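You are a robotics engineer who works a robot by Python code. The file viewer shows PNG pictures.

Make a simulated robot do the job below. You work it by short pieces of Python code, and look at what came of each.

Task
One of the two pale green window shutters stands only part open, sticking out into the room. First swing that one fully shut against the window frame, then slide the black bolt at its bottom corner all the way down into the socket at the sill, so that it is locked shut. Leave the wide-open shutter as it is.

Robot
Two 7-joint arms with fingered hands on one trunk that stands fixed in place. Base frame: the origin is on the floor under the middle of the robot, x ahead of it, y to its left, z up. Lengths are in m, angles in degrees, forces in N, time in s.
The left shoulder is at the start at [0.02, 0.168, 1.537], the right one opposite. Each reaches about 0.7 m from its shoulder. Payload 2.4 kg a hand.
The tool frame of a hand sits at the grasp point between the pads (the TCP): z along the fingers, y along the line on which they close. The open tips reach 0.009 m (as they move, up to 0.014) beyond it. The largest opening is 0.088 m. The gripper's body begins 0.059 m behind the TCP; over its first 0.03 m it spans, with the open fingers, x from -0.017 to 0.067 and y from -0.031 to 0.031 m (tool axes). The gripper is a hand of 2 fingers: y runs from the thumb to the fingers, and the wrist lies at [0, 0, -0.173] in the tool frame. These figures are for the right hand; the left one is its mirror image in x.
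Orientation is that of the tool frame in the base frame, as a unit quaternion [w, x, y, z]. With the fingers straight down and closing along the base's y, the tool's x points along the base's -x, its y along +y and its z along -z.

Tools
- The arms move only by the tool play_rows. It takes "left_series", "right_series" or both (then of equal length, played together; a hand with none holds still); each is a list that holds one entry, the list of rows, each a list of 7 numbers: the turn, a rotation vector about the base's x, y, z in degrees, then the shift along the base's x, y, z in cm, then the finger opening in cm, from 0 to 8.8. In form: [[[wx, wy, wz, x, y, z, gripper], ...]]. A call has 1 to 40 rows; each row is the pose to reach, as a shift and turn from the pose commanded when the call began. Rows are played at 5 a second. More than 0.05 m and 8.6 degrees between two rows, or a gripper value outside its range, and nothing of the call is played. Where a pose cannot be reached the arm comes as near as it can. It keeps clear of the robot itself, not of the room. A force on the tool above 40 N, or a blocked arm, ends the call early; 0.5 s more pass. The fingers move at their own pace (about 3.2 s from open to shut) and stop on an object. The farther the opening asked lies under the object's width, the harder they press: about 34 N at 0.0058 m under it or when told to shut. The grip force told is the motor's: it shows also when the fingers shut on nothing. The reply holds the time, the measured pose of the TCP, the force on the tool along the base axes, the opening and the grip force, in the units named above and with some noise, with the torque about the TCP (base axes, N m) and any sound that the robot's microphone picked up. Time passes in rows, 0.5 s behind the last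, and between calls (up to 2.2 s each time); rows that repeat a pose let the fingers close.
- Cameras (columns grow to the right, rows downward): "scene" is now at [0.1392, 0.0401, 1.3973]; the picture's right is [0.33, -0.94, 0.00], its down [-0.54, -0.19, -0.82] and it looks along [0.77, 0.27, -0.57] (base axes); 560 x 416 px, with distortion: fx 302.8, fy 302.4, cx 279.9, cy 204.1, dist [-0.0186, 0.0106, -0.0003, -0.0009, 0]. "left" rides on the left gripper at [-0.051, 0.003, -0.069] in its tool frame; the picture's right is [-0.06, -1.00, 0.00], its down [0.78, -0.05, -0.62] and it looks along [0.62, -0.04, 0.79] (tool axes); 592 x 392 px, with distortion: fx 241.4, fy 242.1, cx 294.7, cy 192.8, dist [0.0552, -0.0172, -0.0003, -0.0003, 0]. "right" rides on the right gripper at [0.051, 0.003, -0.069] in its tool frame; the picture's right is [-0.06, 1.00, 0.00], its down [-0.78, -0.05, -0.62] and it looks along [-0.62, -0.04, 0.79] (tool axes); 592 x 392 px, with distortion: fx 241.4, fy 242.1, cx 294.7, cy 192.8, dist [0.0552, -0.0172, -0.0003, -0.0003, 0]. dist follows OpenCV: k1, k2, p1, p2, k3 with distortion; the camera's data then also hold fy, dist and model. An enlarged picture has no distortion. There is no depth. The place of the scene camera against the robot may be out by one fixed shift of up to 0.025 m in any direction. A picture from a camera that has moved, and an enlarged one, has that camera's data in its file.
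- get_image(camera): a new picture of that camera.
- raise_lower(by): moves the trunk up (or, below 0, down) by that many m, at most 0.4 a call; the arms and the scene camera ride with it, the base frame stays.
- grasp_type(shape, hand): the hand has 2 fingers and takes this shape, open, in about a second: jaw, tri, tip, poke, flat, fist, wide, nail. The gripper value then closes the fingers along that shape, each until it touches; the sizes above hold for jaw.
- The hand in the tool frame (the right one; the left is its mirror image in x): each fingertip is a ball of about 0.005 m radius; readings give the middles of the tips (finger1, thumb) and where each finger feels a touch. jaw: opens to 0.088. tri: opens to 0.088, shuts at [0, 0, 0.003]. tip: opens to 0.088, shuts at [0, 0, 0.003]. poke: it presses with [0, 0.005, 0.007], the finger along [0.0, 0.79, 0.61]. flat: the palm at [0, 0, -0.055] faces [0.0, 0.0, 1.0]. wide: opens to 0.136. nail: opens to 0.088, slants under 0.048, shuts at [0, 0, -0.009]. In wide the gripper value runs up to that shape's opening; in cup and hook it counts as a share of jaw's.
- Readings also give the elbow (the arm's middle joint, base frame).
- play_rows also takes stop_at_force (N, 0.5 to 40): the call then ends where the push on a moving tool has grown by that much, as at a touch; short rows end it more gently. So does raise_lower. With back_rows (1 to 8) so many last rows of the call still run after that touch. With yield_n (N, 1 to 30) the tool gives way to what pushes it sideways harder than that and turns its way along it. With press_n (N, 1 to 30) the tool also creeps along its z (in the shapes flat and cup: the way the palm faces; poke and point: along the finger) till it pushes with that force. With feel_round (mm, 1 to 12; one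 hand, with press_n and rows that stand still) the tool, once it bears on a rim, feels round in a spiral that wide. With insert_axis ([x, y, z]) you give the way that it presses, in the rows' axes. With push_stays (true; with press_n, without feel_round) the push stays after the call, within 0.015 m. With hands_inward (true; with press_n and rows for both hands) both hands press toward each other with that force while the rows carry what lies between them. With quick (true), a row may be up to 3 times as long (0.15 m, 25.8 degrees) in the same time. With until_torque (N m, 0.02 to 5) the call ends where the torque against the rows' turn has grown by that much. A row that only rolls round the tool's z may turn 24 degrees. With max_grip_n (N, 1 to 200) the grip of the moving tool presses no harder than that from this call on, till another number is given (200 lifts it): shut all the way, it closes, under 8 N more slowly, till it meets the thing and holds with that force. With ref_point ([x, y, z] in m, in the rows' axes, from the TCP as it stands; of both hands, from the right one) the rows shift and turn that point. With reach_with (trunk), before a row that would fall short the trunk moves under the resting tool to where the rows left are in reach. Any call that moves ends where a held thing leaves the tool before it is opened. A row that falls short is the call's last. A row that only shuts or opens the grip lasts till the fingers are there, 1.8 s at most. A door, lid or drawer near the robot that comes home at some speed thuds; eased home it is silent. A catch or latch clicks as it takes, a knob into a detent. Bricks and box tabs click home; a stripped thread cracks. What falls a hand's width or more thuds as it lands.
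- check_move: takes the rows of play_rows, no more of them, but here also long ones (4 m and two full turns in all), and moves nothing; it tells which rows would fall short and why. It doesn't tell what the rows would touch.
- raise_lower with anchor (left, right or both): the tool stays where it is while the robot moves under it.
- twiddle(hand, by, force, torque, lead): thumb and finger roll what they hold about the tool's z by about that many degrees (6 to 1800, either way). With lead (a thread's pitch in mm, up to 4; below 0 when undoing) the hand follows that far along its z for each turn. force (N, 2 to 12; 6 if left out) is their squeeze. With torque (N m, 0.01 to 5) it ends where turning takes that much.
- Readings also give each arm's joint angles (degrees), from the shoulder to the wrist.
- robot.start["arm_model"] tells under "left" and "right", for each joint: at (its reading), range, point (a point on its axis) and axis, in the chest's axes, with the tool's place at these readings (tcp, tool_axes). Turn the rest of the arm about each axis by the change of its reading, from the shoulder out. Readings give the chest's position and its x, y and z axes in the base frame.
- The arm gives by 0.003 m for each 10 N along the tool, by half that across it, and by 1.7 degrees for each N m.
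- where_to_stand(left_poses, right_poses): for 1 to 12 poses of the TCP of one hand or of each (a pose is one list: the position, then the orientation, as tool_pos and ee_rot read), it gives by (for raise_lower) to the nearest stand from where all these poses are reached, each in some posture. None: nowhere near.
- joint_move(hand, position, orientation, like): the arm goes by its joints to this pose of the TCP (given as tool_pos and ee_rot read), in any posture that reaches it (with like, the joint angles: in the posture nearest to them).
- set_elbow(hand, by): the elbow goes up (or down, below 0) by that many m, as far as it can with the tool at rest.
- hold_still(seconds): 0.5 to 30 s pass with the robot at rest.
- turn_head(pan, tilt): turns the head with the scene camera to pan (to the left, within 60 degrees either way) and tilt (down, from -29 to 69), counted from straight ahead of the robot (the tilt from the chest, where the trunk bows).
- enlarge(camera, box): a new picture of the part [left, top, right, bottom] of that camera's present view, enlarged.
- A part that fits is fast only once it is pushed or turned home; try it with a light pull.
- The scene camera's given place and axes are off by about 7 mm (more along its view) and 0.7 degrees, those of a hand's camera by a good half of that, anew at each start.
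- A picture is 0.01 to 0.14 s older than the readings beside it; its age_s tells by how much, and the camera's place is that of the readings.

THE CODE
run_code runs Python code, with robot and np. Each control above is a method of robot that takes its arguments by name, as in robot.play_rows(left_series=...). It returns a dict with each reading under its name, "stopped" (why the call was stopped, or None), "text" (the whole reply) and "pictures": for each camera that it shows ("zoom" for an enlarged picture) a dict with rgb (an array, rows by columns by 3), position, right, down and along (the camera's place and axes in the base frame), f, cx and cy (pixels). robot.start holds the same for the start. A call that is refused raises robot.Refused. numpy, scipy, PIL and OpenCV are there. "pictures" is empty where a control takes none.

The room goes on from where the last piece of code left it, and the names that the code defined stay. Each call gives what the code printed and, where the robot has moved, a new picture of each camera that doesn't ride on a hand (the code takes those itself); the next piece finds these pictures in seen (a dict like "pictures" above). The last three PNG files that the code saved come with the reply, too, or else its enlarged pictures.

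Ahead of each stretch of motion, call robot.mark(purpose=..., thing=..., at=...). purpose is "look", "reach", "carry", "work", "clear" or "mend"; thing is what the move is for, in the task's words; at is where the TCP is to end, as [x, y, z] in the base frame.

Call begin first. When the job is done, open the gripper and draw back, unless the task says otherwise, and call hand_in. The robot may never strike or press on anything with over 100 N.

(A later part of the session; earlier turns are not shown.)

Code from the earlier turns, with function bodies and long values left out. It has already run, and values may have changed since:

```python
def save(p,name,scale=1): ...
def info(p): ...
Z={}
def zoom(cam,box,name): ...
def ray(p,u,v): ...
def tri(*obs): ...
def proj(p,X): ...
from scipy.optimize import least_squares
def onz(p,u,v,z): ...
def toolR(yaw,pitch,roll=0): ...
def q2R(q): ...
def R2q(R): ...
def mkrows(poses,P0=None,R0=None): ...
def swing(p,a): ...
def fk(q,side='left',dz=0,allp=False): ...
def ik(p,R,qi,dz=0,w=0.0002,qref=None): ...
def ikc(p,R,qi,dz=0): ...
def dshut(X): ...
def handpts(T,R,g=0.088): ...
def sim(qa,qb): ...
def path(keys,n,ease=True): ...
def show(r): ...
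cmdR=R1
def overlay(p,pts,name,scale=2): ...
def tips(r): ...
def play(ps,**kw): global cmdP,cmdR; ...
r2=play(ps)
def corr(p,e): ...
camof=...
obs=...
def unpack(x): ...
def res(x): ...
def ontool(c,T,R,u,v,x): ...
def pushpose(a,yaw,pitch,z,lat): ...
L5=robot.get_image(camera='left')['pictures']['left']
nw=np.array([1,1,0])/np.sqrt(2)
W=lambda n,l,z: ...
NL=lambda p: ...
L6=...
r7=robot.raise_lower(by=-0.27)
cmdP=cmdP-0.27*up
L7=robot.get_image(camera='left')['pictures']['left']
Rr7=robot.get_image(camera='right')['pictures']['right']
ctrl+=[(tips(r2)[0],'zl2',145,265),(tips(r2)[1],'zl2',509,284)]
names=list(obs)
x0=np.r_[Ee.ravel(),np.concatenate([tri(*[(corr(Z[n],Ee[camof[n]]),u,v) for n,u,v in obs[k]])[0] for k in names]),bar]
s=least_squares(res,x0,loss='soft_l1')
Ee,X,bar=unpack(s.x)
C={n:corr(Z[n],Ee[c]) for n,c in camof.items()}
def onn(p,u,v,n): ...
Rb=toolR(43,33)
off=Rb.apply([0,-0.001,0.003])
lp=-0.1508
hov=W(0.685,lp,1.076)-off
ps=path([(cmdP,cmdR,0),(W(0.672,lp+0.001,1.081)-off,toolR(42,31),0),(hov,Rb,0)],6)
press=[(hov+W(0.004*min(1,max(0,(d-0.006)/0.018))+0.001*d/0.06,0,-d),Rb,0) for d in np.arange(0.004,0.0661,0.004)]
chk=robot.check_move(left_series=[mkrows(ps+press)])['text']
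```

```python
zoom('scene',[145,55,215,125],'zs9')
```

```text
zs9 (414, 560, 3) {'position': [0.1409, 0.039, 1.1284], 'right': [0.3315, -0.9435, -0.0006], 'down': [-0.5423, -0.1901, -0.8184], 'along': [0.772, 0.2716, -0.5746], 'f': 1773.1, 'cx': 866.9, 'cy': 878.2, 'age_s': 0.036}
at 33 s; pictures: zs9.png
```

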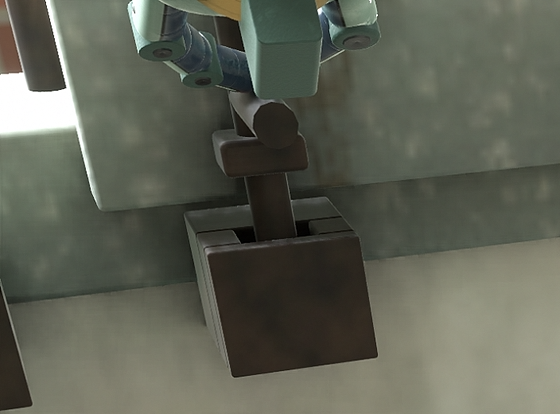

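```python
c9=corr(Z['zs9'],Ee[0]);pz=onn(c9,276,125,X['peg2']@nw);p0=onn(C['zs7b'],255,97,X['peg2']@nw)
print('peg now',NL(pz),'before',NL(p0),'travel',p0[2]-pz[2],'guide top',NL(onn(c9,222,143,0.705)),NL(onn(c9,216,131,0.7215)))
if p0[2]-pz[2]>0.043:
    endp=cmdP+W(-0.13,0.012,0.075)
    ps=path([(cmdP,cmdR,0),(cmdP+W(-0.012,0,0.013),Rb,0),(cmdP+W(-0.05,0.002,0.038),toolR(39,37),5),(endp,toolR(32,44),8.8)],14)
    ps=[(p,R,0.0 if i<3 else 8.8) for i,(p,R,g) in enumerate(ps)]
    chk=robot.check_move(left_series=[mkrows(ps)])['text'];print(chk)
    if 'every row' in chk:
        robot.mark(purpose='clear',thing='black bolt',at=endp.tolist())
        r10=play(ps)
        L10=robot.get_image(camera='left')['pictures']['left'];save(L10,'l10.png',2)
        zoom('scene',[145,45,215,130],'zs10')
        zoom('right',[490,120,592,220],'zr10')
```

```text
peg now [ 0.6723 -0.1508  1.0119] before [ 0.6723 -0.1505  1.0567] travel 0.04480492828658744 guide top [ 0.705  -0.1397  1.0015] [ 0.7215 -0.1405  1.0012]
every row is in reach
left fingertips at the last pose, as now bent (base frame): [[0.492, 0.3, 1.093], [0.495, 0.294, 1.094]]
stopped: None
  time 36.6
  left_tool_pos [0.4909, 0.2977, 1.0957]
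  left_ee_rot [0.374, -0.258, 0.884, 0.107]
  left_ft_force [-0.3, 0.5, -0.8]
  left_moment [-0.01, -0.01, -0.02]
  left_finger_gap 0.0879
  left_grasp_force 0.1
  left_shape jaw
  left_fingertips [[0.0, 0.0493, 0.0043], [0.0005, -0.0489, 0.0028]]
  left_joint angles [80.3, 59.5, -85.7, 104.5, -142.8, 78.0, -5.8]
  left_elbow [0.1849, 0.3886, 1.2361]
  left joints allow a turn about the tool's z of [190.0, -200.0]
  chest position [0.0121, 0.0003, 1.268]
["left joints allow a turn about the tool's z of: [190.0, -200.0]"]
zs10 (414, 560, 3) {'position': [0.1409, 0.0394, 1.1285], 'right': [0.3315, -0.9434, -0.0003], 'down': [-0.5423, -0.1903, -0.8183], 'along': [0.772, 0.2714, -0.5748], 'f': 1459.6, 'cx': 762.9, 'cy': 771.6, 'age_s': 0.048}
zr10 (393, 592, 3) {'position': [0.3654, -0.0337, 1.321], 'right': [0.0634, 0.998, -0.0021], 'down': [0.7859, -0.0486, 0.6164], 'along': [0.6151, -0.0407, -0.7874], 'f': 978.4, 'cx': -598.0, 'cy': 285.4, 'age_s': 0.037}
at 37 s; pictures: scene, l10.png, zs10.png, zr10.png
```

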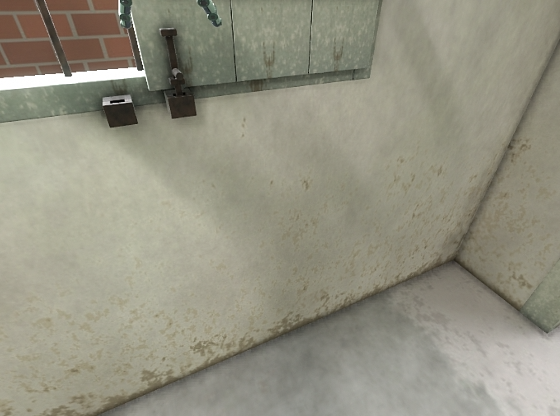

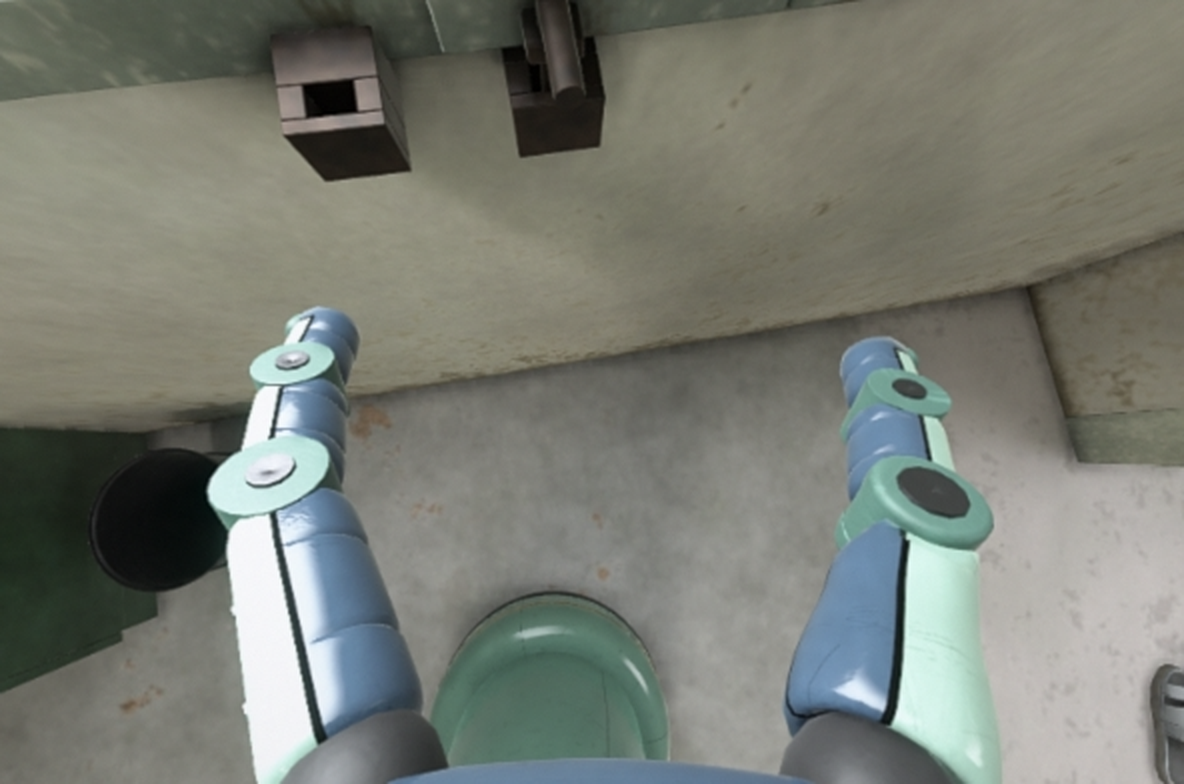

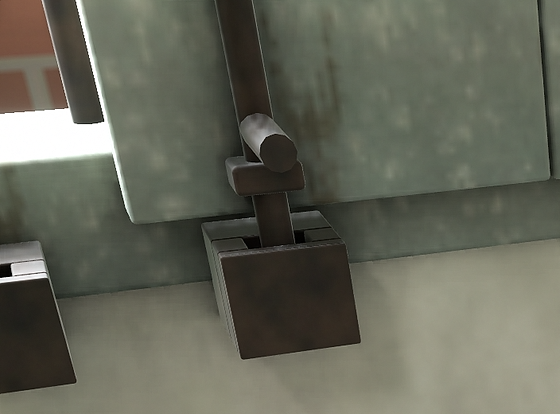

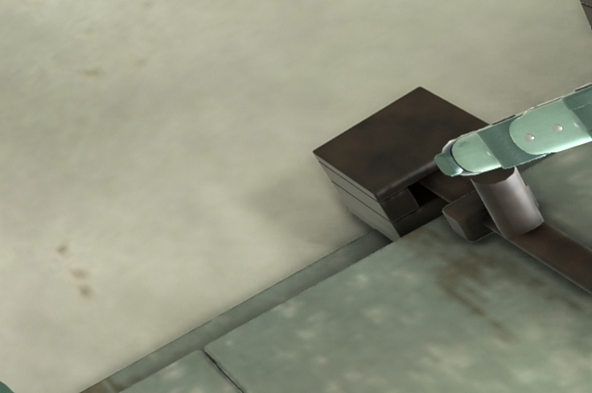

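```python
c10=corr(Z['zs10'],Ee[0]);cl=corr(L10,Ee[2])
print('peg',NL(onn(c10,278.5,153,X['peg2']@nw)))
print('corner now',NL(tri((c10,133,223),(cl,221.5,26))[0]),'when pressed',NL(X['corner2']))
zoom('scene',[135,5,225,130],'zs11')
```

```text
peg [ 0.6723 -0.1511  1.0114]
corner now [ 0.722  -0.1039  0.9823] when pressed [ 0.7215 -0.1043  0.9836]
zs11 (414, 560, 3) {'position': [0.1409, 0.0394, 1.1285], 'right': [0.3315, -0.9434, -0.0003], 'down': [-0.5423, -0.1903, -0.8183], 'along': [0.772, 0.2714, -0.5748], 'f': 991.9, 'cx': 608.5, 'cy': 656.9, 'age_s': 0.048}
at 37 s; pictures: zs11.png
```

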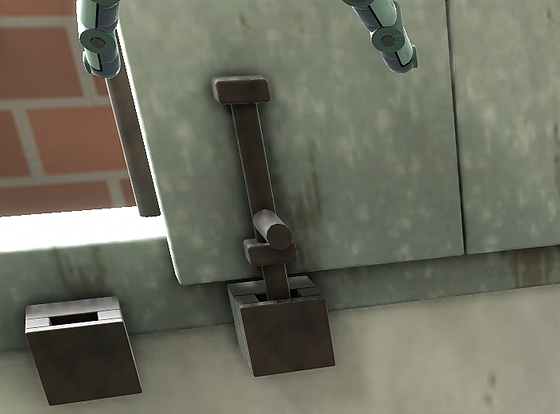

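Request:
hand_in()

```text
Handed in.
```

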